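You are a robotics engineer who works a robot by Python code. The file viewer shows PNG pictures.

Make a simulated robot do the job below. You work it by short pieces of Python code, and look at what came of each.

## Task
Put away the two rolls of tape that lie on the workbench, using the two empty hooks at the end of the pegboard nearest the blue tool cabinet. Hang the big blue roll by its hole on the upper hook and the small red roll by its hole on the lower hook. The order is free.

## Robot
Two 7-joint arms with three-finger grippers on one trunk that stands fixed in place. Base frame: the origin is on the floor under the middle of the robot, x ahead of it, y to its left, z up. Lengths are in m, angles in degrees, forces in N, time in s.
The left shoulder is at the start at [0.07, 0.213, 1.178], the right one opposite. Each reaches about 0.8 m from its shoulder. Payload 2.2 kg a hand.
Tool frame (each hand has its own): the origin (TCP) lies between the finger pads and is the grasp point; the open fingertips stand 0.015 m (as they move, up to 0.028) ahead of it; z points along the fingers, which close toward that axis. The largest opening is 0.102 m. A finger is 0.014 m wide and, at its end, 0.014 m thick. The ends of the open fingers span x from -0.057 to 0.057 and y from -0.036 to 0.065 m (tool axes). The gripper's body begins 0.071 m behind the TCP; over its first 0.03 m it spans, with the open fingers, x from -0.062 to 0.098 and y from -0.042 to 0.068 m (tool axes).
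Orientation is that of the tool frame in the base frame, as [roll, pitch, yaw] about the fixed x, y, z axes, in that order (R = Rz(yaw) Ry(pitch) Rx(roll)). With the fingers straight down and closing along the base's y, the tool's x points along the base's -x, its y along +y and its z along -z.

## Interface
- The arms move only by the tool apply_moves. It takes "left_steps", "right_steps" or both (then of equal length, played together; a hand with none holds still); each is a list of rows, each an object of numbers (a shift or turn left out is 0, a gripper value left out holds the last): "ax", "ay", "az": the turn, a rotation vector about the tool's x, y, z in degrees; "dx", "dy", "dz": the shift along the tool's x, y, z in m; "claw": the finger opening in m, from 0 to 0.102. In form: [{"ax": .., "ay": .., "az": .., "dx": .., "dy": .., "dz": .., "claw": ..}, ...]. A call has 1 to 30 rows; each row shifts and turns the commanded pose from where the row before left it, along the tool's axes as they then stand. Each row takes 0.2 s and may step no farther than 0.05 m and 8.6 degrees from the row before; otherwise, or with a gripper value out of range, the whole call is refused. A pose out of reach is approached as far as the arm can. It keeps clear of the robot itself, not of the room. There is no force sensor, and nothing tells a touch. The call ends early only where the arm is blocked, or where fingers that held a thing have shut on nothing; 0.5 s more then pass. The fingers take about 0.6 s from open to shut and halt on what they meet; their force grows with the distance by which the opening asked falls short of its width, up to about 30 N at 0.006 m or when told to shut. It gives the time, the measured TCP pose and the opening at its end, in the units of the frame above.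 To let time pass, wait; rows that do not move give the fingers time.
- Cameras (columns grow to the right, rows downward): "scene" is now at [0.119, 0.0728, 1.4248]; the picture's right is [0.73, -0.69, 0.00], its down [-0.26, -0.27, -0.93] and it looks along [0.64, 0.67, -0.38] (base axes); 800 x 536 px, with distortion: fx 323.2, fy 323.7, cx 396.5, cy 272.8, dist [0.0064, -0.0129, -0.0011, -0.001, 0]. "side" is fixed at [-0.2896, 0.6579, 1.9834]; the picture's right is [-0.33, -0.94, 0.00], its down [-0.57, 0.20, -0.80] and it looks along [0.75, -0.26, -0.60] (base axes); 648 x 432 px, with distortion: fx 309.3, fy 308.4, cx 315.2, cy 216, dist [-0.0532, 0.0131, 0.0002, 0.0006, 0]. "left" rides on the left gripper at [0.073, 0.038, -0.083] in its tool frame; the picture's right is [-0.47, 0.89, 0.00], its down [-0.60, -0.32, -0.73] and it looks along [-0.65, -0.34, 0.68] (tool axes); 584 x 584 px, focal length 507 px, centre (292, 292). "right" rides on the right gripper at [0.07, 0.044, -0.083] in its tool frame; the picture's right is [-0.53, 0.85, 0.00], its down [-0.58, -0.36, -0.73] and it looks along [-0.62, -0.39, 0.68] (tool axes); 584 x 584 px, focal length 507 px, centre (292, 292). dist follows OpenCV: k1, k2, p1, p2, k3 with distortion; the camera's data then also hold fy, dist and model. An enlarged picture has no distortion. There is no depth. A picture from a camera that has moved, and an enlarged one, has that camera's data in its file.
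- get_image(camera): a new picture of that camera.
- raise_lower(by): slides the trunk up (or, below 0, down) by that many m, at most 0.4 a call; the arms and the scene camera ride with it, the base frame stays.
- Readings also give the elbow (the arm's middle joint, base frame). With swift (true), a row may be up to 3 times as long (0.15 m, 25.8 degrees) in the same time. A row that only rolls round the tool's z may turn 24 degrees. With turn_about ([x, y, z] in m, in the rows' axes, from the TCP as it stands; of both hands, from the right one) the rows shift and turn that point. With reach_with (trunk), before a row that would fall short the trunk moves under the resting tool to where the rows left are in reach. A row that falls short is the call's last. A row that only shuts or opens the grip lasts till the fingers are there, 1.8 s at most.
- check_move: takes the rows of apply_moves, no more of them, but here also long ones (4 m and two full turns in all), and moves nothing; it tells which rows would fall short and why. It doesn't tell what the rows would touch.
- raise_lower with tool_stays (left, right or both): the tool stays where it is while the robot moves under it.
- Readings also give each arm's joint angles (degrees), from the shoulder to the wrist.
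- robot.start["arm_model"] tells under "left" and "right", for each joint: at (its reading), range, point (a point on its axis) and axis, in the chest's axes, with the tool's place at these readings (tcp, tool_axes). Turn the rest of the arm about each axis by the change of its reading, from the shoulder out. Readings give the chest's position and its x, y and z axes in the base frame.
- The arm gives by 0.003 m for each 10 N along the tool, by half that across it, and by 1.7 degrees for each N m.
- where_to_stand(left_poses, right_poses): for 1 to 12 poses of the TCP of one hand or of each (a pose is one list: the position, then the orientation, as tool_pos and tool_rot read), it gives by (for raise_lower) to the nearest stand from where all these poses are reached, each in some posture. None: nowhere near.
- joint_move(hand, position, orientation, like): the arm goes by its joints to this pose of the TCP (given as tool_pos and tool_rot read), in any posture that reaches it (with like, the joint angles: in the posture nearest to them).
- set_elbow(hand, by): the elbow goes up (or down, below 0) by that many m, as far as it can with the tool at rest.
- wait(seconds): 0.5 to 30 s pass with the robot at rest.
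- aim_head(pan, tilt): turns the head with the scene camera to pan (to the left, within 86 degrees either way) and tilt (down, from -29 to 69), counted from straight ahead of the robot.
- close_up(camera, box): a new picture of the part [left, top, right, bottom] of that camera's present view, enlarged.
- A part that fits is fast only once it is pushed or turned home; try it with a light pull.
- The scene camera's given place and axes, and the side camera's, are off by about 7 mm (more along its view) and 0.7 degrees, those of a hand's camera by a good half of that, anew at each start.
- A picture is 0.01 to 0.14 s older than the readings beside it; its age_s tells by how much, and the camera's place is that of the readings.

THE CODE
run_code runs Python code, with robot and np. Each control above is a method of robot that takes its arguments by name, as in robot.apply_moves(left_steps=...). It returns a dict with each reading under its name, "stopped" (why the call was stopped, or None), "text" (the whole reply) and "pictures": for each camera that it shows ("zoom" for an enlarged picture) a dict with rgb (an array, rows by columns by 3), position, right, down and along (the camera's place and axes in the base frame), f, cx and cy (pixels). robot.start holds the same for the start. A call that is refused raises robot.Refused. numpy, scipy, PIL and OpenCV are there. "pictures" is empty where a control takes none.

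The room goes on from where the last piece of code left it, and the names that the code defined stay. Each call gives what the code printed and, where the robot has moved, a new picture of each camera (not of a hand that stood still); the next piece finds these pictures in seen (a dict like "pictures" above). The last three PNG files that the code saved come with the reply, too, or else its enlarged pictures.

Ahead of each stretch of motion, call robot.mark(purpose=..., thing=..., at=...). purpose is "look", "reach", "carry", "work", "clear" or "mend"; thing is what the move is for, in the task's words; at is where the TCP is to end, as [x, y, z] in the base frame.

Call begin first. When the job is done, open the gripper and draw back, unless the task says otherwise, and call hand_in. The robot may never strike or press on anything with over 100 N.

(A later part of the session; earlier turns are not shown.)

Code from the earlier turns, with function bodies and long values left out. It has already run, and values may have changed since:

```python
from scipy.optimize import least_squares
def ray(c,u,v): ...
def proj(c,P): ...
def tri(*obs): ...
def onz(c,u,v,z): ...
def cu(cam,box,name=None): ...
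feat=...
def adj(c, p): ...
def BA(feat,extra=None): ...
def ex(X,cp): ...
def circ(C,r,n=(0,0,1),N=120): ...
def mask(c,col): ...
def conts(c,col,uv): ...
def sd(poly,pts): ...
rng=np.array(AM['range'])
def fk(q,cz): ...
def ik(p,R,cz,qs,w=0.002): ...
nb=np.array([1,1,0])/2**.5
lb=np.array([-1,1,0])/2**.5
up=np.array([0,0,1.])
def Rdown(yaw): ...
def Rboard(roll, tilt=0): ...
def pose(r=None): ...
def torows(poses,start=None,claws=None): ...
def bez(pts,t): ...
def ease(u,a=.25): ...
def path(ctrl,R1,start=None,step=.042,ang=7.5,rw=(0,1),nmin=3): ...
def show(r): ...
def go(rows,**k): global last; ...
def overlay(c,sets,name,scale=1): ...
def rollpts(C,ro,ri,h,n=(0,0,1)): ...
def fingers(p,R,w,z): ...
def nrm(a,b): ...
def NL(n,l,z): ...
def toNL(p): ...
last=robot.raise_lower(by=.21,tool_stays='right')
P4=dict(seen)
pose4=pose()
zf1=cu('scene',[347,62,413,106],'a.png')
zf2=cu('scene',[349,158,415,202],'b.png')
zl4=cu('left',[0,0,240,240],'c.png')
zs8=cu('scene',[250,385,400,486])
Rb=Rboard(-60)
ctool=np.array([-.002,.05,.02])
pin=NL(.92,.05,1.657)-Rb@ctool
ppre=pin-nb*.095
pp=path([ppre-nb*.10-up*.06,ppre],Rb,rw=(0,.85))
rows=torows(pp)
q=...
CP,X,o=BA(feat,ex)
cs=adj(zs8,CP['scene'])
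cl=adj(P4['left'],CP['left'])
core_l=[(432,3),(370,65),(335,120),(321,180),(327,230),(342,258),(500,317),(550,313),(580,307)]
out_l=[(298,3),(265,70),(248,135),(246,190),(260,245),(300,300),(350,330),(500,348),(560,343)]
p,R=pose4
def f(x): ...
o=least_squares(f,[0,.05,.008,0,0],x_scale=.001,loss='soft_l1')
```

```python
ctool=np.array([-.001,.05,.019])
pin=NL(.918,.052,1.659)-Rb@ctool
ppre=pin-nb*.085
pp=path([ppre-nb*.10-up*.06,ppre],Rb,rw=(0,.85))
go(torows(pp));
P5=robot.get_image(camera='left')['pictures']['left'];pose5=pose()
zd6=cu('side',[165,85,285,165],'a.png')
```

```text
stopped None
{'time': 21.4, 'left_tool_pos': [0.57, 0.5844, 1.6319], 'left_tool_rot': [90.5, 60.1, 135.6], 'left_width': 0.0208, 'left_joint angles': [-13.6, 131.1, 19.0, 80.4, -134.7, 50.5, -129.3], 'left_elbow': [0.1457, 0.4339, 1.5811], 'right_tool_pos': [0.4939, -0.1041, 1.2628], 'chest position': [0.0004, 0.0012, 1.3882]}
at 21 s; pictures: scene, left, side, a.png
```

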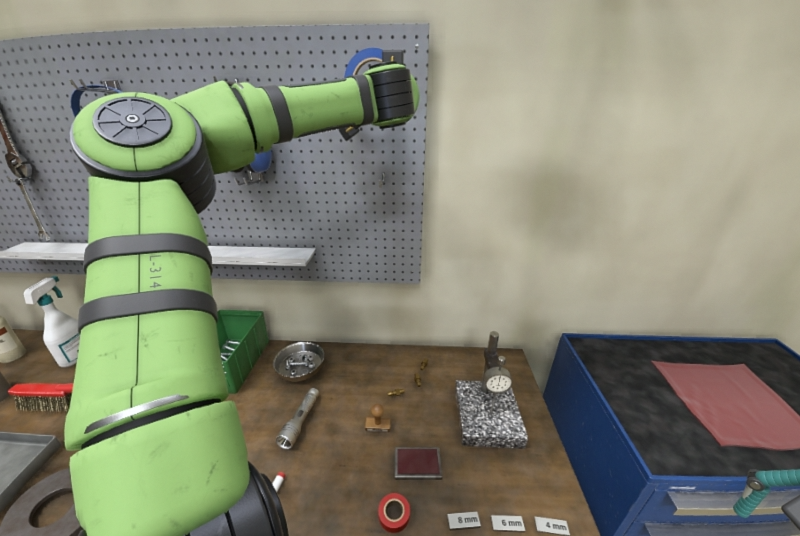

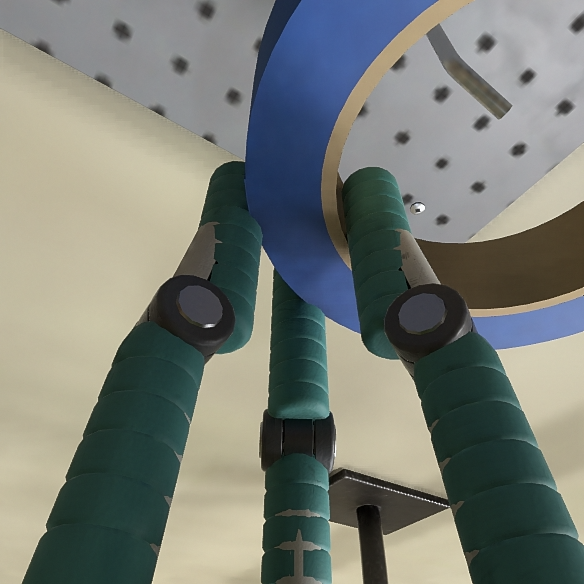

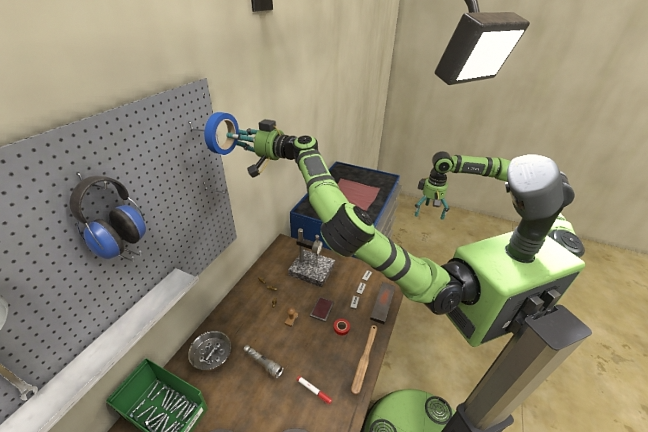

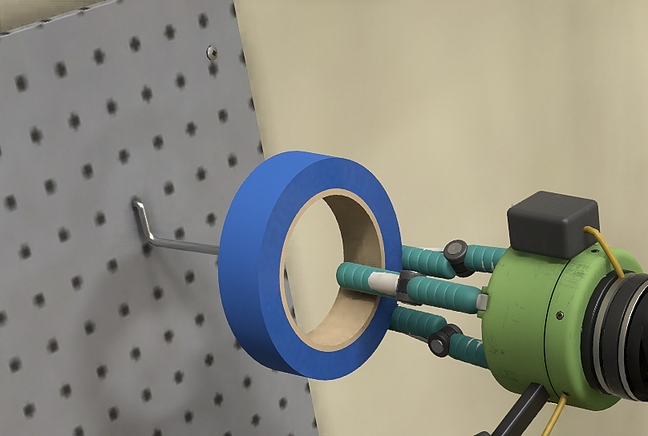

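```python
cl=adj(P5,CP['left'])
print('pred',proj(cl,[X['u_tip'],X['u_knee']]))
feat['u_tip']+=[('left',P5,506,112)];feat['u_knee']+=[('left',P5,451,63)]
feat['screw']=[('left',P5,418,208),('side',zd6,212,53)]
CP,X,o=BA(feat,ex)
print(o.cost,len(o.fun)); 
for k in CP: print(k,CP[k][:3],np.degrees(CP[k][3:]))
for k in X:
    if k[1]=='_': print(k,toNL(X[k]))
p,R=pose5
print('roll centre',toNL(p+R@ctool))
overlay(adj(zd6,CP['side']),rollpts(p+R@(ctool-[0,0,.012]),.0558,.038,.024,-R[:,2]),'a.png')
overlay(adj(P5,CP['left']),rollpts(p+R@(ctool-[0,0,.012]),.0558,.038,.024,-R[:,2])+[np.array([X['u_tip'],X['u_knee']])],'b.png')
```

```text
pred [[498.6735 111.9119]
 [445.7703  64.6248]]
15.83111700029675 189
scene [-0.0033 -0.001  -0.0117] [ 0.0443 -0.3844 -0.0843]
side [ 0.0001  0.0003 -0.0045] [-0.0138  0.1444 -0.0975]
left [-0.002  -0.0016  0.0032] [ 0.1934  0.094  -0.468 ]
u_root [0.9557 0.0549 1.6729]
u_bend [0.9497 0.0548 1.6528]
u_knee [0.8814 0.0546 1.6562]
u_tip [0.8725 0.0548 1.6747]
l_root [0.9558 0.0549 1.4696]
l_bend [0.9502 0.0548 1.4498]
l_knee [0.8714 0.0546 1.4544]
l_tip [0.8634 0.0546 1.4724]
roll centre [0.8353 0.0531 1.6576]
at 21 s; pictures: a.png, b.png
```

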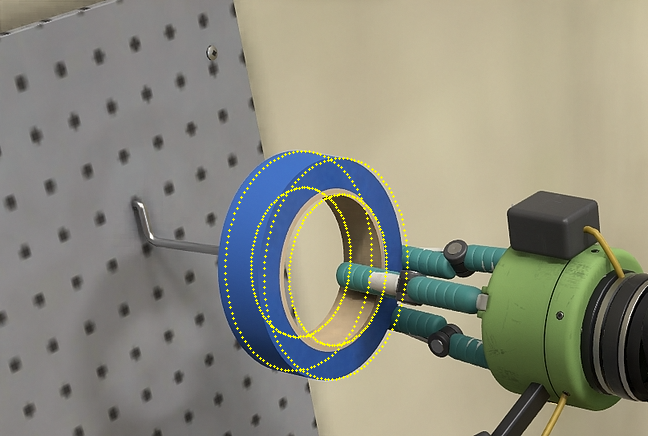

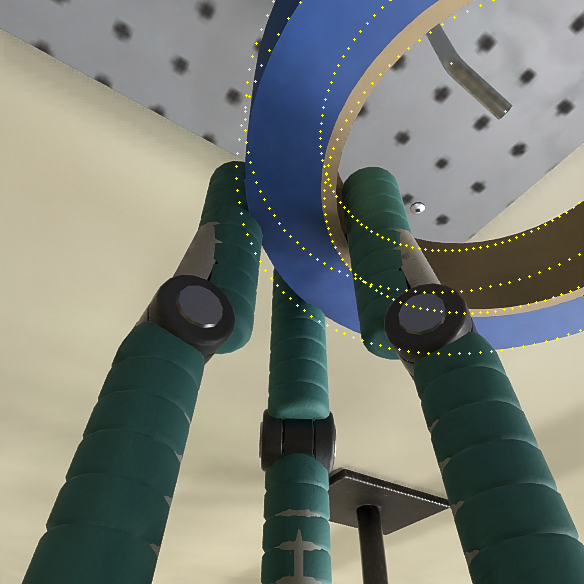

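```python
p,R=pose()
offs=[(.008,0),(.024,0),(.042,0),(.058,0),(.071,-.003),(.079,-.011),(.082,-.021),(.083,-.029),(.083,-.034),(.083,-.036)]
pp=[(p+NL(a,0,b),Rb) for a,b in offs]
robot.mark(purpose='carry',thing='big blue roll of tape onto the upper hook',at=pp[-1][0].tolist())
go(torows(pp));
P6=robot.get_image(camera='left')['pictures']['left'];pose6=pose()
zd7=cu('side',[170,108,250,162],'a.png')
print(toNL(pose6[0]+pose6[1]@ctool))
```

```text
stopped None
{'time': 23.9, 'left_tool_pos': [0.6284, 0.6438, 1.5963], 'left_tool_rot': [89.8, 60.2, 134.6], 'left_width': 0.0208, 'left_joint angles': [-32.4, 134.0, 20.9, 57.7, -133.7, 34.9, -127.0], 'left_elbow': [0.2083, 0.4217, 1.5587], 'right_tool_pos': [0.4941, -0.1039, 1.2626], 'chest position': [0.0006, 0.0014, 1.3882]}
[0.9187 0.0537 1.622 ]
at 24 s; pictures: scene, left, side, a.png
```

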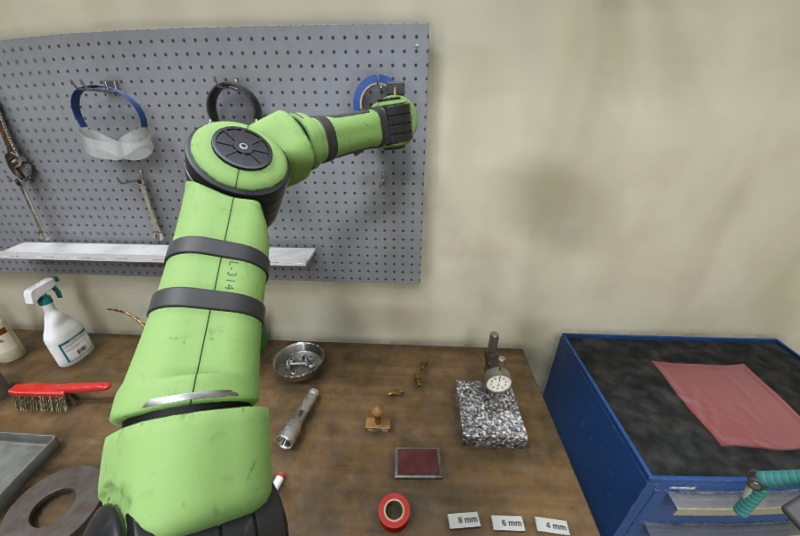

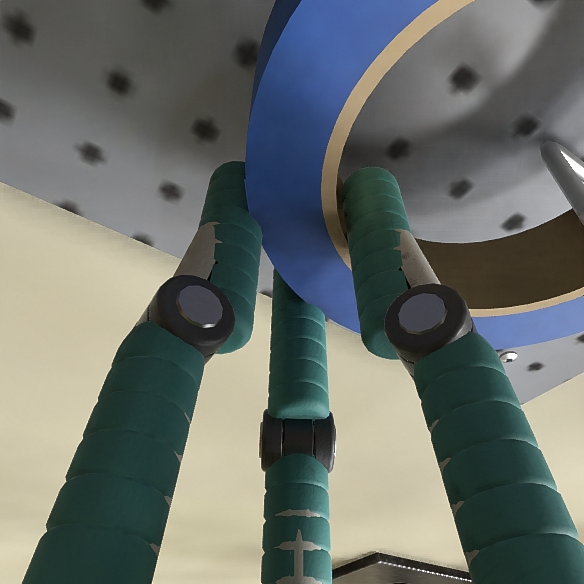

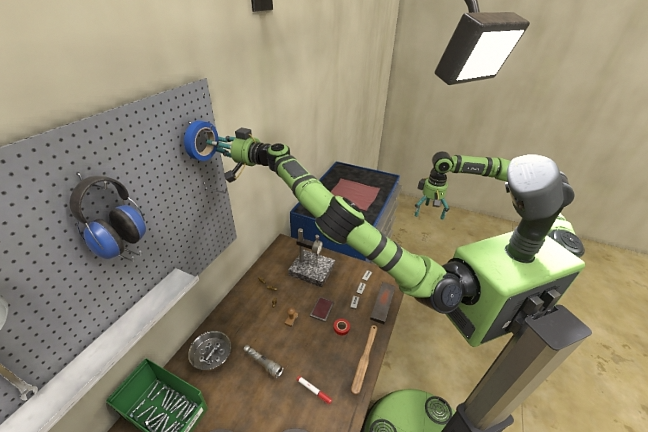

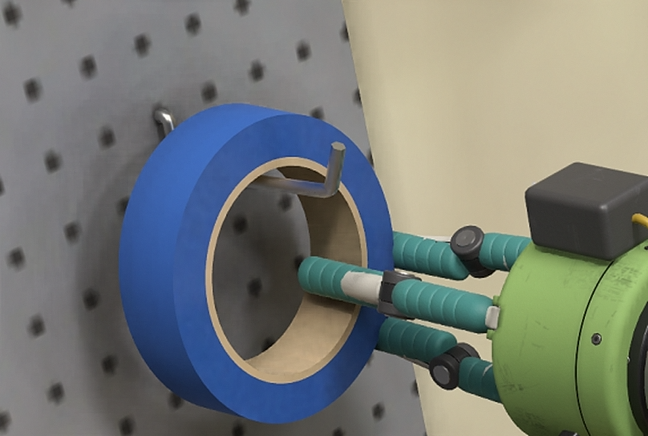

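```python
zg=cu('scene',[347,62,413,106],'a.png')
c=adj(zd7,CP['side'])
inn=[(213,265),(219,225),(240,190),(270,170),(295,165),(357,225),(360,262),(350,318),(325,356),(280,374),(245,360),(222,325)]
def f(x): return sd(proj(c,circ(NL(x[0],.055,x[1]),x[2],nb)),np.array(inn,float))
o=least_squares(f,[.906,1.622,.038],x_scale=.001);print(o.x,np.abs(o.fun).mean())
a,b=toNL(X['u_knee']),toNL(X['u_bend'])
print('gap',o.x[1]+o.x[2]-np.interp(o.x[0],[a[0],b[0]],[a[2],b[2]])-.0024)
print(proj(adj(P6,CP['left']),[X['u_bend'],X['screw']]))
```

```text
[0.9089 1.622  0.038 ] 0.817691009690846
gap 0.0027482993767109077
[[551.5658 139.965 ]
 [511.228  352.0727]]
at 24 s; pictures: a.png
```

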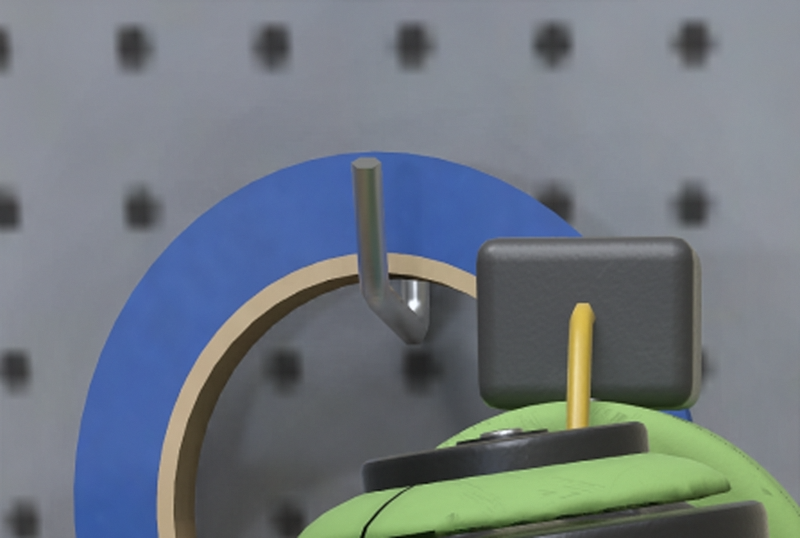

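```python
p,R=pose()
go(torows([(p+NL(0,-.0007,-.003),R)]));
robot.mark(purpose='clear',thing='big blue roll of tape',at=(p+NL(-.08,0,-.003)).tolist())
go([dict(claw=.055)]);
zd8=cu('side',[170,108,250,162],'a.png')
zg=cu('scene',[347,62,413,106],'b.png')
```

```text
stopped None
{'time': 24.7, 'left_tool_pos': [0.6311, 0.6434, 1.594], 'left_tool_rot': [89.6, 60.1, 134.5], 'left_width': 0.0208, 'left_joint angles': [-32.9, 134.1, 20.9, 57.7, -134.3, 34.9, -126.3], 'left_elbow': [0.209, 0.4239, 1.5566], 'right_tool_pos': [0.4939, -0.1039, 1.2628], 'chest position': [0.0004, 0.0013, 1.3882]}
stopped None
{'time': 26.1, 'left_tool_pos': [0.6315, 0.6426, 1.5932], 'left_tool_rot': [89.7, 60.0, 134.5], 'left_width': 0.053, 'left_joint angles': [-33.0, 134.0, 20.9, 57.5, -134.3, 34.7, -126.2], 'left_elbow': [0.2115, 0.4218, 1.5582], 'right_tool_pos': [0.4939, -0.1041, 1.2627], 'chest position': [0.0005, 0.0012, 1.3882]}
at 26 s; pictures: scene, left, side, a.png, b.png
```

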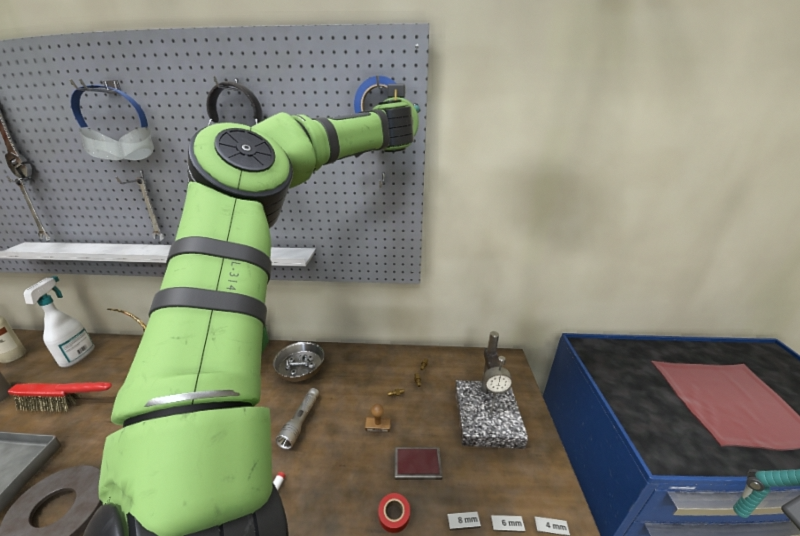

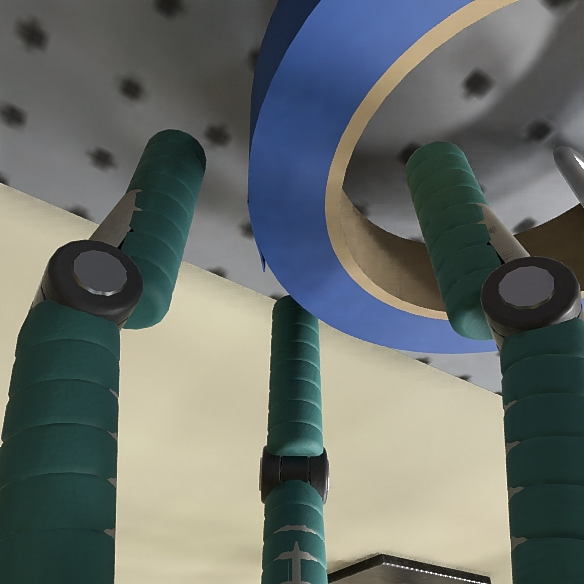

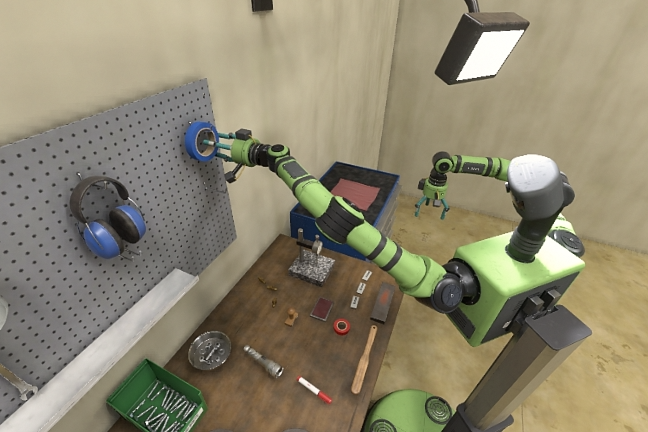

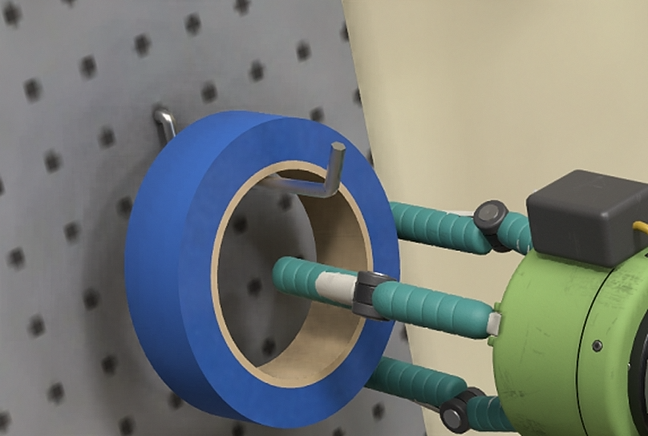

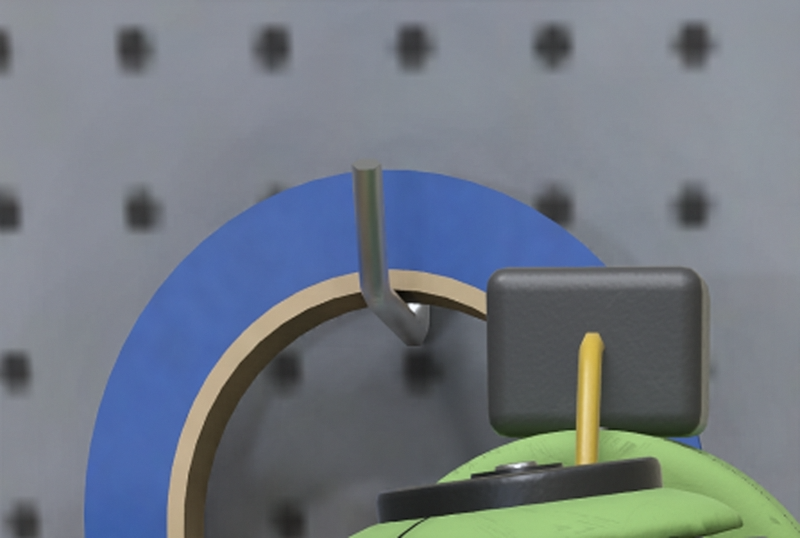

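```python
p,R=pose()
Rr=Rdown(15)
Cr=np.array([.3315,.327,.92])
ph=np.r_[Cr[:2],.975]
back=path([p-nb*.06],Rb,step=.022)
pp=path([back[-1][0]-nb*.12-up*.05,ph+up*.25,ph],Rr,start=back[-1],step=.047,rw=(.03,.85))
print(len(back),len(pp))
t=robot.check_move(left_steps=torows([back[-1]]+pp)+[dict(dz=.048)])['text'];print(t)
if t.startswith('every row'):
    go(torows(back))
    robot.mark(purpose='reach',thing='small red roll of tape',at=[Cr[0],Cr[1],.928])
    go(torows(pp,start=back[-1],claws=[None]*8+[.092]*(len(pp)-8)))
    P7=robot.get_image(camera='left')['pictures']['left'];pose7=pose()
    zs10=cu('scene',[330,450,458,536],'a.png')
```

```text
4 22
left hand would fall short: row 24 (row 24: joint 1, 2 at its end (1 is at the shoulder); short by 0.044 m and 0.0 degrees; another posture of the arm reaches the last pose; with reach_with the robot looks for a place from which the rows are in reach)
at 26 s; pictures: scene, side
```

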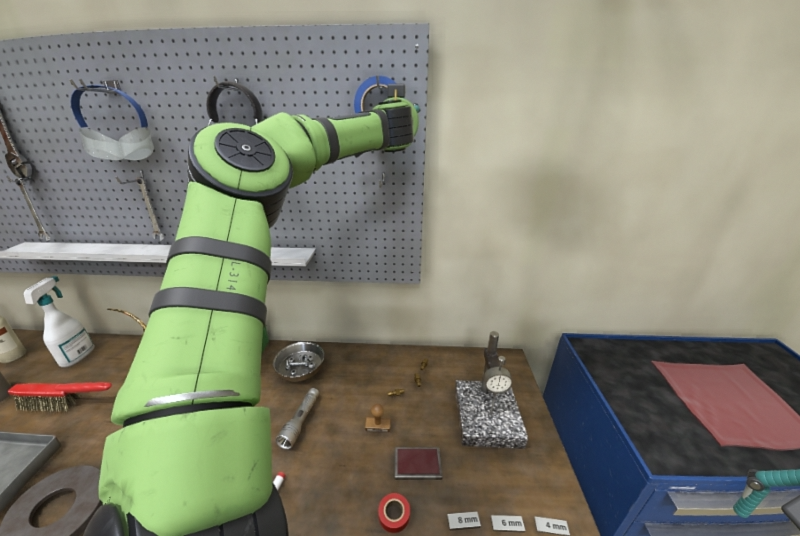

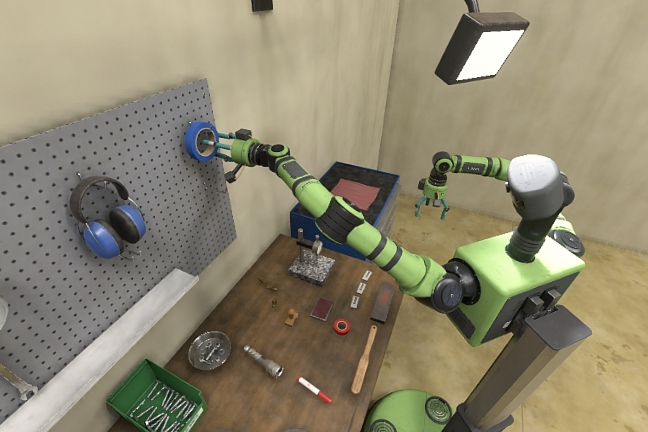

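```python
def sim(poses,cz=1.388,q=None,verbose=False):
    q=np.array(last['left_joint angles']) if q is None else q;Q=[];E=[]
    for p_,R_ in poses:
        q,e=ik(p_,R_,cz,q,w=.02);Q.append(q);E.append(e)
        if verbose: print(q.round(0),round(e,4),fk(q,cz)[2][3],p_)
    Q=np.array(Q);return Q,max(E),np.minimum(Q-rng[:,0],rng[:,1]-Q).min(0)
fin=(np.r_[Cr[:2],.927],Rr)
sim(back+pp+[fin],verbose=True)
b=back[-1][0]
cands={
'a':([b-nb*.25-up*.10,ph+up*.2,ph],(.03,.85)),
'b':([b-nb*.25-up*.10+lb*.1,ph+up*.15+lb*.1,ph],(.03,.85)),
'c':([b-nb*.12-up*.05,ph+up*.15+lb*.15-nb*.05,ph],(.03,.85)),
'd':([b-nb*.12-up*.05,ph+up*.25,ph],(.0,.6)),
'e':([b-nb*.12-up*.05,ph+up*.25,ph],(.2,1)),
}
for k,(c,rw) in cands.items():
    q_=path(c,Rr,start=back[-1],step=.047,rw=rw,ang=8.4)
    Q,e,m=sim(back+q_+[fin]);print(k,len(q_),Q[-1].round(0),round(e,4),m.round(0),np.abs(np.diff(Q,axis=0)).max(0).round(0))
    print('   ',robot.check_move(left_steps=torows([back[-1]]+q_+[fin]))['text'][:120])
```

```text
[ -31.  133.   21.   62. -136.   37. -125.] 0.0001 [0.2014 0.4269 1.5579] [0.6244 0.6355 1.5932]
[ -26.  131.   21.   69. -139.   42. -124.] 0.0001 [0.1833 0.4343 1.5614] [0.6103 0.6214 1.5932]
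[ -21.  129.   20.   76. -141.   46. -124.] 0.0001 [0.1672 0.4403 1.5634] [0.5961 0.6072 1.5932]
[ -19.  129.   19.   79. -141.   49. -123.] 0.0 [0.1598 0.4431 1.5638] [0.5891 0.6002 1.5932]
[ -18.  128.   19.   81. -142.   49. -123.] 0.0 [0.157  0.4447 1.5631] [0.5864 0.5975 1.5916]
[ -16.  127.   19.   85. -143.   52. -122.] 0.0001 [0.149  0.4489 1.5613] [0.5786 0.5896 1.586 ]
[ -13.  126.   17.   90. -142.   55. -123.] 0.0 [0.1376 0.4526 1.561 ] [0.5662 0.577  1.5754]
[  -9.  125.   16.   96. -137.   60. -125.] 0.0 [0.1245 0.4558 1.5612] [0.5499 0.5603 1.5584]
[  -5.  124.   15.  103. -132.   64. -126.] 0.0 [0.1115 0.4593 1.5598] [0.5303 0.5398 1.5345]
[  -1.  123.   13.  109. -126.   70. -127.] 0.0 [0.1002 0.463  1.5568] [0.5083 0.5167 1.5037]
[   2.  122.   12.  115. -120.   74. -126.] 0.0 [0.0926 0.4665 1.5527] [0.4871 0.4943 1.4704]
[   4.  121.   11.  120. -115.   77. -124.] 0.0 [0.0883 0.47   1.5478] [0.467  0.473  1.4357]
[   4.  119.   10.  125. -110.   79. -122.] 0.0 [0.087  0.4735 1.5421] [0.4481 0.4528 1.3998]
[   4.  118.    9.  128. -106.   80. -120.] 0.0 [0.0884 0.4773 1.5353] [0.4302 0.4336 1.3628]
[   3.  117.    8.  132. -102.   79. -117.] 0.0 [0.0923 0.4814 1.5272] [0.4133 0.4155 1.3247]
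[  -0.  115.    6.  134. -100.   78. -115.] 0.0001 [0.0988 0.4857 1.5173] [0.3975 0.3985 1.2857]
[  -4.  113.    5.  135.  -99.   76. -113.] 0.0001 [0.1077 0.4899 1.5056] [0.383  0.3828 1.2457]
[ -11.  111.    5.  135.  -99.   73. -112.] 0.0001 [0.1188 0.4933 1.4926] [0.3697 0.3685 1.2047]
[ -20.  110.    6.  134.  -98.   68. -112.] 0.0001 [0.1329 0.4949 1.4801] [0.3579 0.3557 1.1628]
[ -31.  111.    9.  131.  -97.   61. -114.] 0.0001 [0.152  0.4931 1.4701] [0.3479 0.3448 1.1199]
[ -43.  114.   12.  127.  -96.   53. -115.] 0.0001 [0.1772 0.4869 1.4613] [0.34   0.3362 1.0772]
[ -53.  118.   13.  125. -102.   46. -109.] 0.0002 [0.2031 0.4776 1.4527] [0.3352 0.331  1.0407]
[ -61.  121.   14.  123. -107.   40. -104.] 0.0002 [0.2253 0.4673 1.4435] [0.3327 0.3283 1.0121]
[ -66.  125.   14.  120. -110.   36. -100.] 0.0002 [0.2423 0.4578 1.4359] [0.3317 0.3273 0.9915]
[ -66.  135.    7.  119. -113.   25.  -90.] 0.0011 [0.2774 0.4254 1.4491] [0.3315 0.327  0.9791]
[ -66.  143.    1.  118. -119.   17.  -79.] 0.0123 [0.3016 0.3949 1.4597] [0.3315 0.327  0.975 ]
[ -66.  139.    0.  118. -122.   17.  -81.] 0.4687 [0.2889 0.4119 1.4541] [0.3315 0.327  0.927 ]
a 22 [ -66.  139.    0.  118. -122.   17.  -81.] 0.4687 [  0.   4. 126.   6.  21.  33.  44.] [13. 10.  7.  8.  7. 11. 11.]
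    left hand would fall short: row 24 (row 24: joint 1, 2 at its end (1 is at the shoulder); short by 0.044 m and 0.0 degre
b 23 [  19.   67.  -57.  111. -125.   68. -122.] 0.0001 [35. 14. 90.  3. 21. 39. 38.] [9. 8. 6. 8. 6. 5. 3.]
    every row is in reach
c 22 [  17.   66.  -54.  111. -126.   69. -123.] 0.0001 [35. 14. 93.  3. 20. 39. 43.] [7. 9. 6. 8. 7. 5. 2.]
    every row is in reach
d 24 [ -66.  139.    0.  118. -122.   17.  -81.] 0.4687 [  0.   4. 126.  17.  23.  31.  33.] [10. 11.  8.  8.  7. 11. 10.]
    left hand would fall short: row 26 (row 26: joint 1, 2 at its end (1 is at the shoulder); short by 0.046 m and 0.0 degre
e 22 [ -66.  139.    0.  118. -122.   17.  -81.] 0.4687 [  0.   4. 126.   0.   9.  31.  47.] [10.  9.  7. 10.  7. 11.  9.]
    left hand would fall short: row 13, 14, 15, 16, 17, 24 (row 13: joint 4 at its end (1 is at the shoulder); short by 0.03
at 26 s; pictures: scene, side
```

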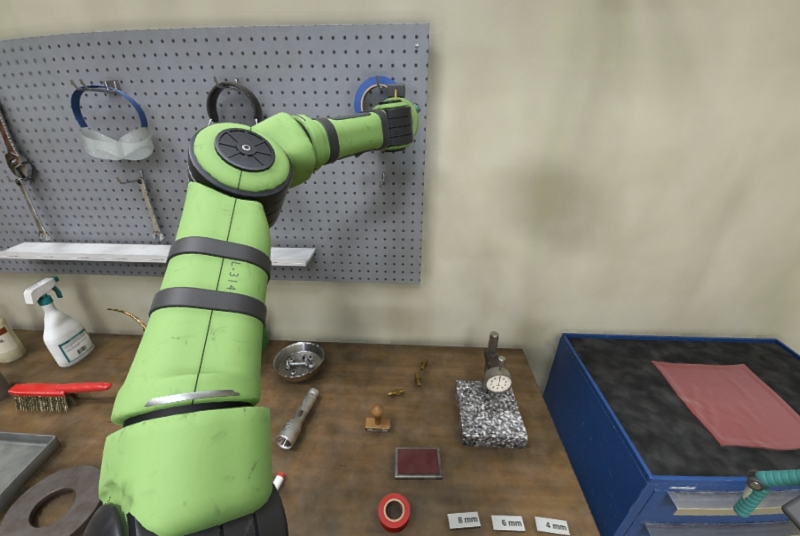

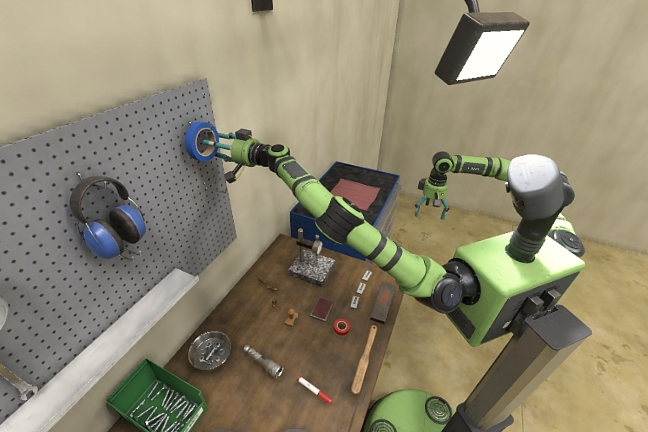

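```python
pp=path([b-nb*.12-up*.05,ph+up*.17+lb*.14-nb*.04,ph],Rr,start=back[-1],step=.047,rw=(.02,.75),ang=8.4)
Q,e,m=sim(back+pp+[fin]);print(Q[-1].round(0),e,m.round(0))
t=robot.check_move(left_steps=torows([back[-1]]+pp+[fin]))['text'];print(t)
if t.startswith('every row') and e<.002:
    go(torows(back))
    robot.mark(purpose='reach',thing='small red roll of tape',at=[float(Cr[0]),float(Cr[1]),.928])
    go(torows(pp,start=back[-1],claws=[None]*8+[.092]*(len(pp)-8)))
    P7=robot.get_image(camera='left')['pictures']['left'];pose7=pose()
    zs10=cu('scene',[330,450,458,536],'a.png')
```

```text
[  15.   66.  -51.  111. -126.   70. -124.] 9.230625128868241e-05 [35. 14. 96. 12. 21. 36. 39.]
every row is in reach
stopped None
{'time': 27.6, 'left_tool_pos': [0.5868, 0.5988, 1.5933], 'left_tool_rot': [90.4, 60.1, 135.4], 'left_width': 0.053, 'left_joint angles': [-18.6, 128.5, 19.2, 80.3, -141.4, 49.2, -123.3], 'left_elbow': [0.1601, 0.4426, 1.5641], 'right_tool_pos': [0.4939, -0.104, 1.2626], 'chest position': [0.0005, 0.0012, 1.3885]}
stopped None
{'time': 32.6, 'left_tool_pos': [0.3286, 0.327, 0.9757], 'left_tool_rot': [179.9, -0.1, -164.9], 'left_width': 0.09, 'left_joint angles': [18.6, 71.3, -50.5, 118.5, -121.5, 73.6, -120.6], 'left_elbow': [0.1287, 0.4911, 1.2824], 'right_tool_pos': [0.4939, -0.1042, 1.2627], 'chest position': [0.0004, 0.0011, 1.3884]}
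at 33 s; pictures: scene, left, side, a.png
```

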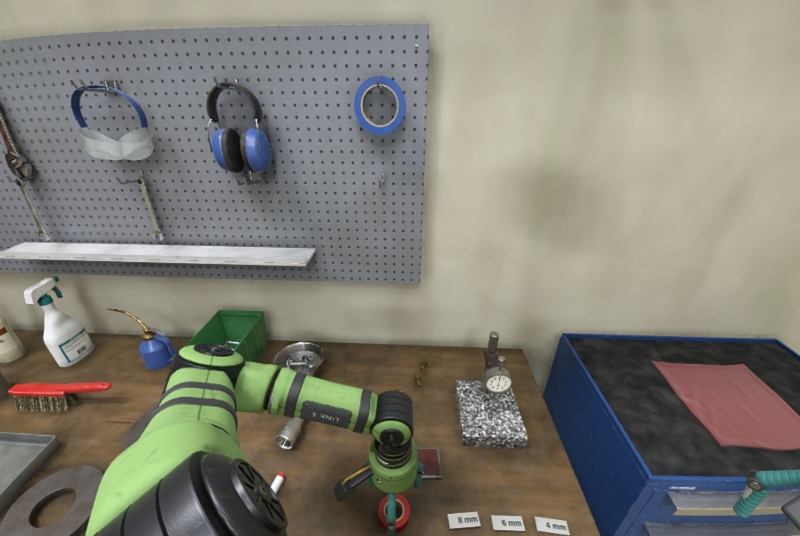

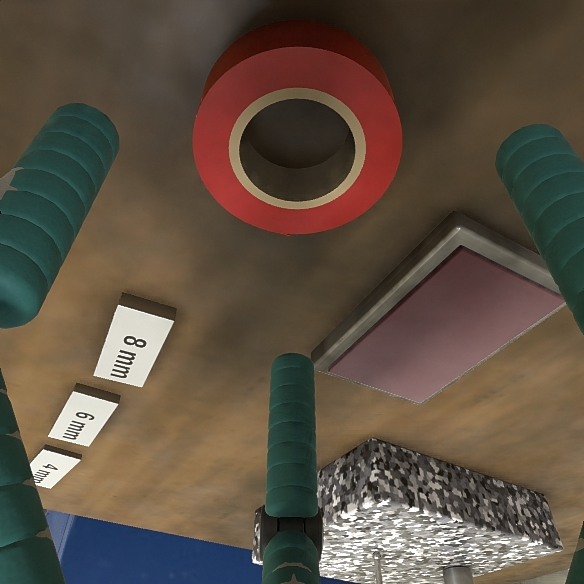

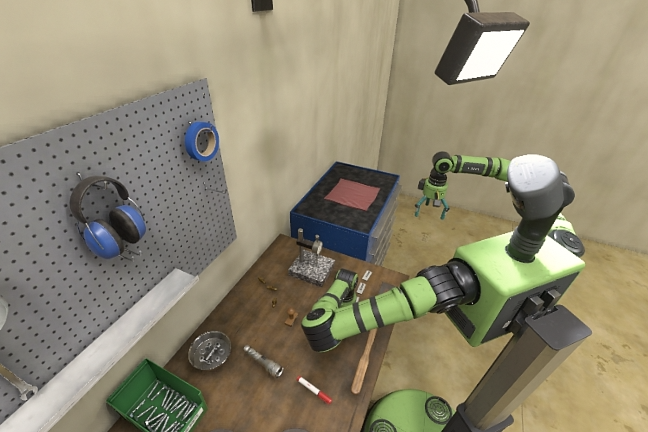

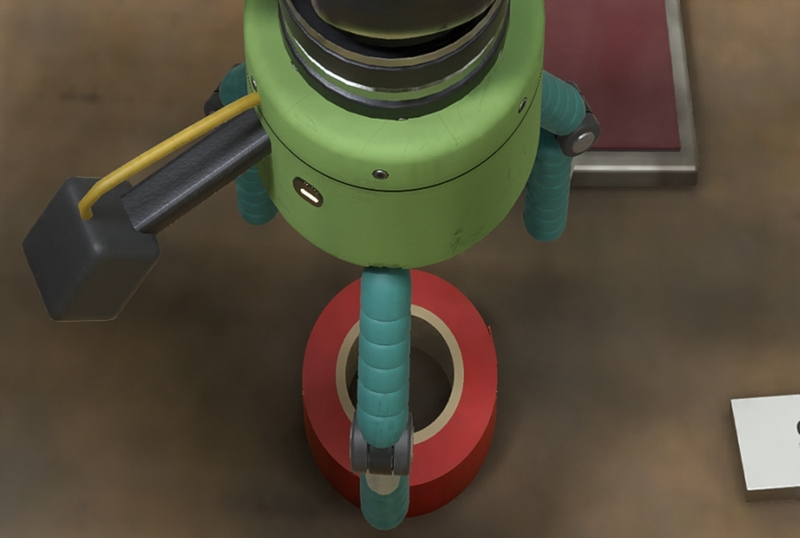

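```python
red_out=[(193,143),(203,100),(240,62),(298,46),(355,62),(392,102),(402,145),(388,192),(345,226),(295,234),(245,222),(206,185)]
red_in=[(239,147),(255,114),(298,99),(340,115),(355,150),(337,187),(296,201),(254,184)]
for cp in (CP['left'],np.zeros(6)):
    c=adj(P7,cp)
    def f(x): return np.r_[sd(proj(c,circ(x[:3],.0306)),np.array(red_out,float)),sd(proj(c,circ(x[:3],x[3])),np.array(red_in,float))]
    o=least_squares(f,[.33,.327,.92,.017],x_scale=.001);print(o.x,np.abs(o.fun).mean())
uv=proj(c,o.x[:3])[0]
feat['red']+=[('left',P7,*uv),('scene',zs10,400,375)]
feat['padRF']+=[('left',P7,419,404)];feat['padRN']+=[('left',P7,328,371)];feat['padLN']+=[('left',P7,461,250)];feat['gran']+=[('left',P7,373,437)]
feat['8BR']+=[('left',P7,94,376)];feat['8TR']+=[('left',P7,142,387)];feat['8TL']+=[('left',P7,174,321)];feat['8BL']+=[('left',P7,118,305)]
CP,X,o=BA(feat,ex)
print(o.cost,len(o.fun)); 
for k in CP: print(k,CP[k][:3],np.degrees(CP[k][3:]))
for k in X:
    if k[1]=='_': print(k,toNL(X[k]))
print(X['red'],X['gran'],X['8TL'],X['8BR'])
S=rollpts(X['red'],.0305,.017,.019)+fingers(*pose7,.09,.018)
overlay(adj(P7,CP['left']),S,'a.png');overlay(adj(zs10,CP['scene']),S,'b.png')
```

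```text
[0.3285 0.3271 0.922  0.017 ] 0.6543431287796924
[0.3282 0.3293 0.9257 0.017 ] 0.7083572964197679
23.84949099658884 209
scene [-0.0038 -0.0013 -0.0122] [ 0.0594 -0.3208 -0.0926]
side [-0.0005  0.0002 -0.0052] [ 0.0084  0.1871 -0.0773]
left [-0.0015 -0.001   0.0025] [ 0.207  -0.0062 -0.4358]
u_root [0.9557 0.0547 1.6736]
u_bend [0.9497 0.0546 1.6535]
u_knee [0.8815 0.0545 1.6569]
u_tip [0.8725 0.0547 1.6754]
l_root [0.9558 0.0547 1.4703]
l_bend [0.9502 0.0545 1.4505]
l_knee [0.8714 0.0544 1.455 ]
l_tip [0.8634 0.0544 1.473 ]
[0.3297 0.327  0.9204] [0.5487 0.3289 0.9027] [0.4073 0.255  0.9096] [0.4396 0.1983 0.9091]
at 33 s; pictures: a.png, b.png
```

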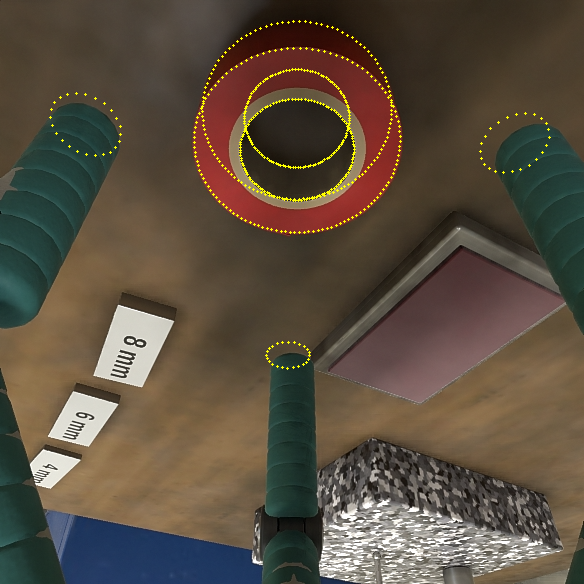

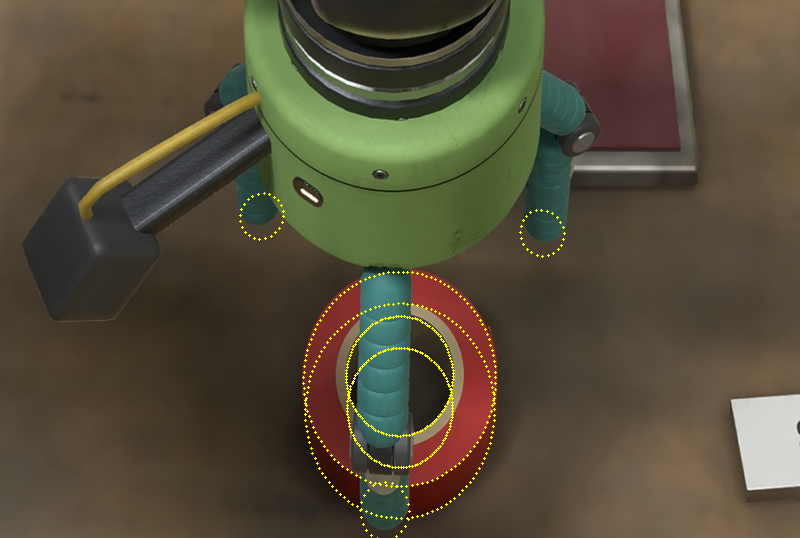

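```python
pr=np.array([.3297,.327,.928])
go(torows(path([pr],Rr,step=.016)));
p,R=pose()
if last['stopped'] is None and np.linalg.norm(p-pr)<.004 and p[2]>.9262:
    go([dict(claw=.07),dict(claw=.048)])
zs11=cu('scene',[330,450,458,536],'a.png')
```

```text
stopped None
{'time': 33.9, 'left_tool_pos': [0.3317, 0.3257, 0.9281], 'left_tool_rot': [-179.7, 0.1, -164.9], 'left_width': 0.09, 'left_joint angles': [16.5, 66.2, -53.1, 110.8, -126.0, 68.7, -122.8], 'left_elbow': [0.1274, 0.4778, 1.2555], 'right_tool_pos': [0.4939, -0.1041, 1.2627], 'chest position': [0.0005, 0.0012, 1.3884]}
stopped None
{'time': 35.1, 'left_tool_pos': [0.3316, 0.3256, 0.9284], 'left_tool_rot': [-179.7, 0.1, -164.9], 'left_width': 0.0568, 'left_joint angles': [16.5, 66.2, -53.1, 110.9, -126.0, 68.7, -122.7], 'left_elbow': [0.1274, 0.4778, 1.2555], 'right_tool_pos': [0.4939, -0.1042, 1.2627], 'chest position': [0.0004, 0.001, 1.3884]}
at 35 s; pictures: scene, left, side, a.png
```

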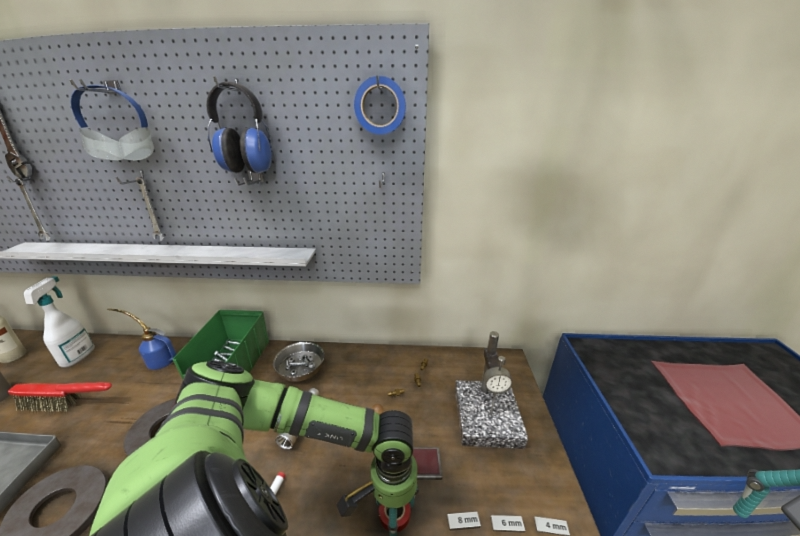

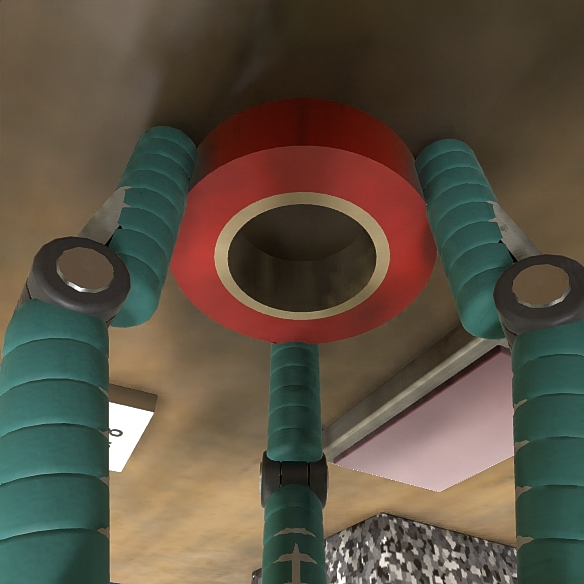

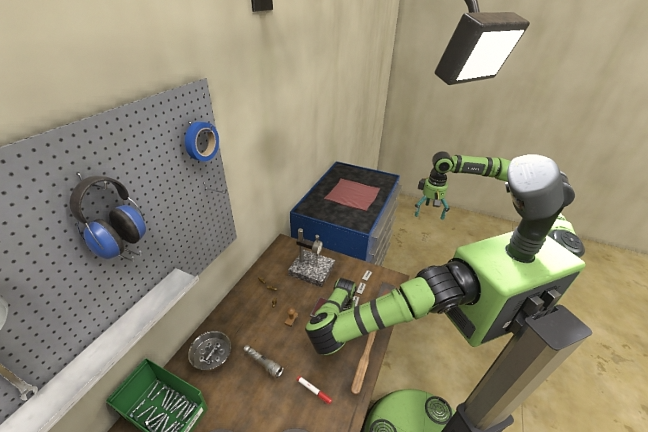

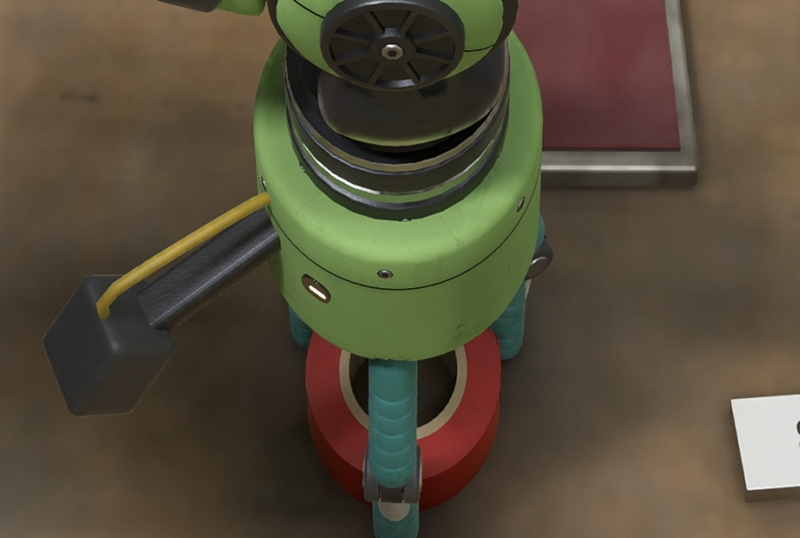

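```python
p,R=pose()
ppre=NL(.755,.0545,1.463)
pend=NL(.89,.0545,1.463)
pp=path([p+up*.22,ppre-nb*.10-up*.06,ppre],Rb,step=.045,rw=(.15,.92))
Q,e,m=sim(pp+[(pend,Rb)]);print(len(pp),Q[-2].round(0),Q[-1].round(0),e,m.round(0),np.abs(np.diff(Q,axis=0)).max(0).round(0))
t=robot.check_move(left_steps=torows(pp+[(pend,Rb),(pend-up*.025,Rb)]))['text'];print(t)
if t.startswith('every row') and e<.002 and m.min()>5:
    robot.mark(purpose='carry',thing='small red roll of tape onto the lower hook',at=(pend-up*.024).tolist())
    go(torows(pp))
    P8=robot.get_image(camera='left')['pictures']['left'];pose8=pose()
    zd9=cu('side',[190,160,290,227],'a.png')
    zl5=cu('left',[220,0,380,160],'b.png')
```

```text
21 [   3.  128.  -16.  117. -163.   61.  -91.] [ -27.  128.   -1.   79. -164.   40.  -87.] 0.057993299549861425 [39. 11. 94.  0.  0. 20. 50.] [33. 30. 15. 38.  7. 21. 35.]
left hand would fall short: row 10, 11, 12, 18, 22, 23 (row 10: joint 4 at its end (1 is at the shoulder); short by 0.01 m and 2.0 degrees; another posture of the arm reaches the last pose; with reach_with the robot looks for a place from which the rows are in reach)
at 35 s; pictures: scene, side
```

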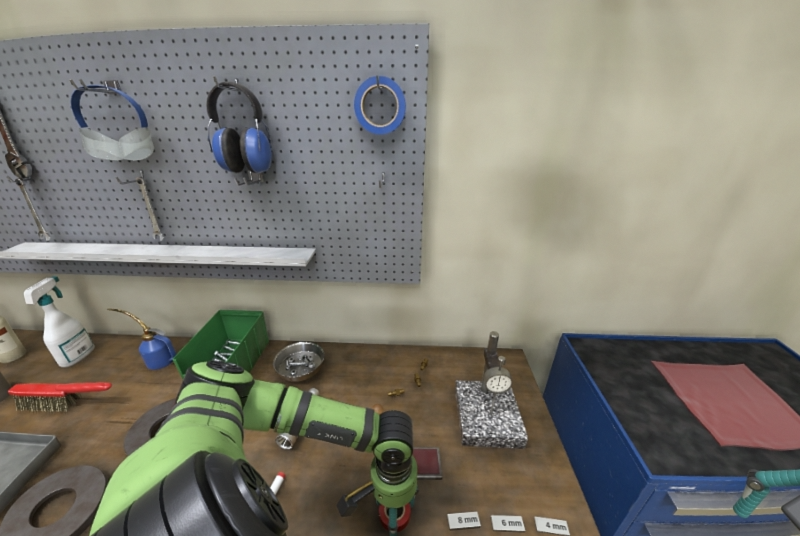

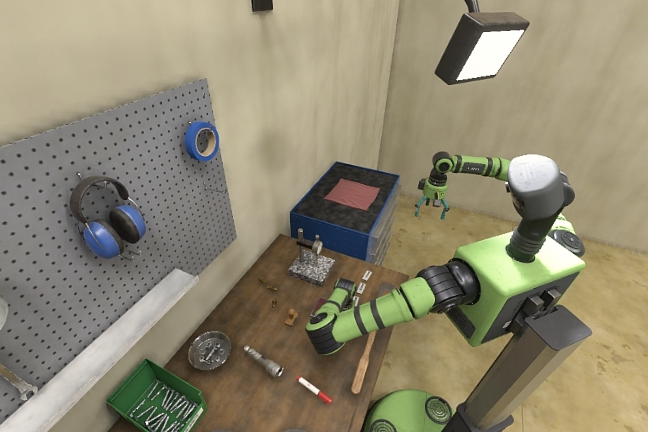

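```python
import time
t0=time.time()
Rl=Rboard(-60,5);print(Rl[:,2])
res=[]
for a1 in (0.0,.06,.12):
  for l1 in (-.08,0,.08):
    for rw in ((.15,.95),(.35,1.)):
        ctrl=[p+up*.15+nb*a1+lb*l1*.5,ppre-nb*.06-up*.12+lb*l1,ppre]
        q_=path(ctrl,Rl,step=.045,rw=rw,ang=8.4)
        Q,e,m=sim(q_+[((pend+ppre)/2,Rl),(pend,Rl),(pend-up*.024,Rl)])
        print(a1,l1,rw,len(q_),Q[-4].round(0),Q[-1].round(0),round(e,4),m.round(0))
print(time.time()-t0)
```

```text
[ 0.7044  0.7044 -0.0872]
0.0 -0.08 (0.15, 0.95) 19 [  62.   91.  -43.  116. -161.   74. -139.] [  94.   77.  -81.   79. -164.   50. -141.] 0.003 [76. 56. 66. 12.  0. 17. 19.]
0.0 -0.08 (0.35, 1.0) 21 [  69.   91.  -50.  116. -161.   74. -139.] [  94.   77.  -82.   79. -164.   50. -141.] 0.0028 [76. 56. 65. 22.  0. 15. 19.]
0.0 0 (0.15, 0.95) 19 [  34.   92.  -16.  116. -161.   73. -138.] [  94.   77.  -81.   79. -164.   50. -141.] 0.003 [76. 47. 66.  7.  0. 29. 19.]
0.0 0 (0.35, 1.0) 21 [  43.   91.  -24.  116. -161.   74. -138.] [  94.   77.  -81.   79. -164.   50. -141.] 0.003 [76. 52. 66. 18.  0. 25. 19.]
0.0 0.08 (0.15, 0.95) 19 [  14.  107.   -8.  116. -157.   67. -121.] [ -29.  119.   13.   79. -158.   41. -106.] 0.0003 [37. 26. 94.  5.  4. 44. 49.]
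0.0 0.08 (0.35, 1.0) 21 [  14.  107.   -8.  116. -157.   67. -121.] [ -29.  119.   13.   79. -158.   41. -106.] 0.0003 [37. 26. 94. 17.  6. 38. 35.]
0.06 -0.08 (0.15, 0.95) 19 [  61.   91.  -43.  116. -161.   74. -139.] [  94.   77.  -81.   79. -164.   50. -141.] 0.003 [76. 56. 66. 15.  0. 19. 19.]
0.06 -0.08 (0.35, 1.0) 21 [  69.   91.  -51.  116. -161.   74. -139.] [  94.   77.  -82.   79. -164.   50. -141.] 0.0028 [76. 56. 65. 24.  0. 17. 19.]
0.06 0 (0.15, 0.95) 19 [  37.   91.  -19.  116. -161.   74. -138.] [  94.   77.  -81.   79. -164.   50. -141.] 0.003 [76. 48. 66. 11.  0. 31. 19.]
0.06 0 (0.35, 1.0) 21 [  46.   91.  -28.  116. -161.   74. -138.] [  94.   77.  -81.   79. -164.   50. -141.] 0.003 [76. 53. 66. 20.  0. 26. 19.]
0.06 0.08 (0.15, 0.95) 19 [  15.  106.   -7.  116. -157.   68. -122.] [ -29.  119.   13.   79. -158.   42. -106.] 0.0003 [37. 27. 94.  9.  4. 44. 46.]
0.06 0.08 (0.35, 1.0) 21 [  15.  105.   -7.  116. -157.   68. -123.] [ -29.  119.   13.   79. -158.   42. -107.] 0.0003 [37. 27. 94. 19.  6. 36. 31.]
0.12 -0.08 (0.15, 0.95) 19 [  62.   91.  -43.  116. -161.   74. -139.] [  94.   77.  -81.   79. -164.   50. -141.] 0.003 [76. 56. 66. 18.  0. 22. 19.]
0.12 -0.08 (0.35, 1.0) 21 [  70.   91.  -51.  116. -161.   74. -139.] [  94.   77.  -82.   79. -164.   50. -141.] 0.0028 [76. 56. 65. 25.  0. 19. 20.]
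0.12 0 (0.15, 0.95) 19 [  41.   91.  -23.  116. -161.   74. -138.] [  94.   77.  -81.   79. -164.   50. -141.] 0.003 [76. 49. 66. 14.  0. 33. 19.]
0.12 0 (0.35, 1.0) 21 [  50.   91.  -31.  116. -161.   74. -139.] [  94.   77.  -81.   79. -164.   50. -141.] 0.003 [76. 54. 66. 22.  0. 27. 19.]
0.12 0.08 (0.15, 0.95) 19 [  15.  104.   -7.  116. -158.   68. -124.] [ -29.  118.   13.   79. -158.   42. -107.] 0.0003 [37. 27. 94. 13.  4. 44. 43.]
0.12 0.08 (0.35, 1.0) 21 [  17.  101.   -6.  116. -158.   70. -127.] [ -30.  118.   14.   79. -158.   42. -108.] 0.0003 [36. 28. 94. 21.  6. 35. 28.]
5.0117270946502686
at 35 s; pictures: none, as the robot has not moved
```

```python
Rl=Rboard(-60,6);zl=Rl[:,2]
mid=NL(.8674,.0545,1.4633)
ppre=mid-zl*.112
pend=mid+zl*.025
pp=path([p+up*.17+nb*.02+lb*.04,ppre-nb*.05-up*.12+lb*.10,ppre],Rl,step=.045,rw=(.3,1.),ang=8.4)
tail=[((pend+ppre)/2,Rl),(pend,Rl),(pend-up*.022,Rl),(pend-up*.022-zl*.08,Rl)]
Q,e,m=sim(pp+tail);print(len(pp),Q[-5:].round(0),e,m.round(0),np.abs(np.diff(Q,axis=0)).max(0).round(0))
t=robot.check_move(left_steps=torows(pp+tail))['text'];print(t)
if t.startswith('every row') and e<.002 and m.min()>4:
    robot.mark(purpose='carry',thing='small red roll of tape onto the lower hook',at=(pend-up*.021).tolist())
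    go(torows(pp))
    P8=robot.get_image(camera='left')['pictures']['left'];pose8=pose()
    zd9=cu('side',[190,160,290,227],'a.png')
    zl5=cu('left',[220,0,380,160],'b.png')
```

```text
20 [[  12.  111.   -6.  114. -153.   66. -121.]
 [  -8.  115.    4.   97. -154.   53. -116.]
 [ -27.  121.   12.   77. -152.   39. -111.]
 [ -29.  120.   12.   78. -156.   40. -107.]
 [  -5.  117.   -3.  102. -157.   54. -108.]] 0.00029512043013777 [37. 26. 94. 16.  7. 40. 37.] [24.  6. 15. 24.  7. 14.  5.]
every row is in reach
stopped None
{'time': 39.5, 'left_tool_pos': [0.4948, 0.5723, 1.4755], 'left_tool_rot': [102.2, 59.1, 145.8], 'left_width': 0.0563, 'left_joint angles': [13.5, 100.1, 1.1, 114.3, -154.9, 71.1, -132.2], 'left_elbow': [0.0842, 0.5076, 1.4474], 'right_tool_pos': [0.4941, -0.1044, 1.2626], 'chest position': [0.0006, 0.0009, 1.388]}
at 39 s; pictures: scene, left, side, a.png, b.png
```

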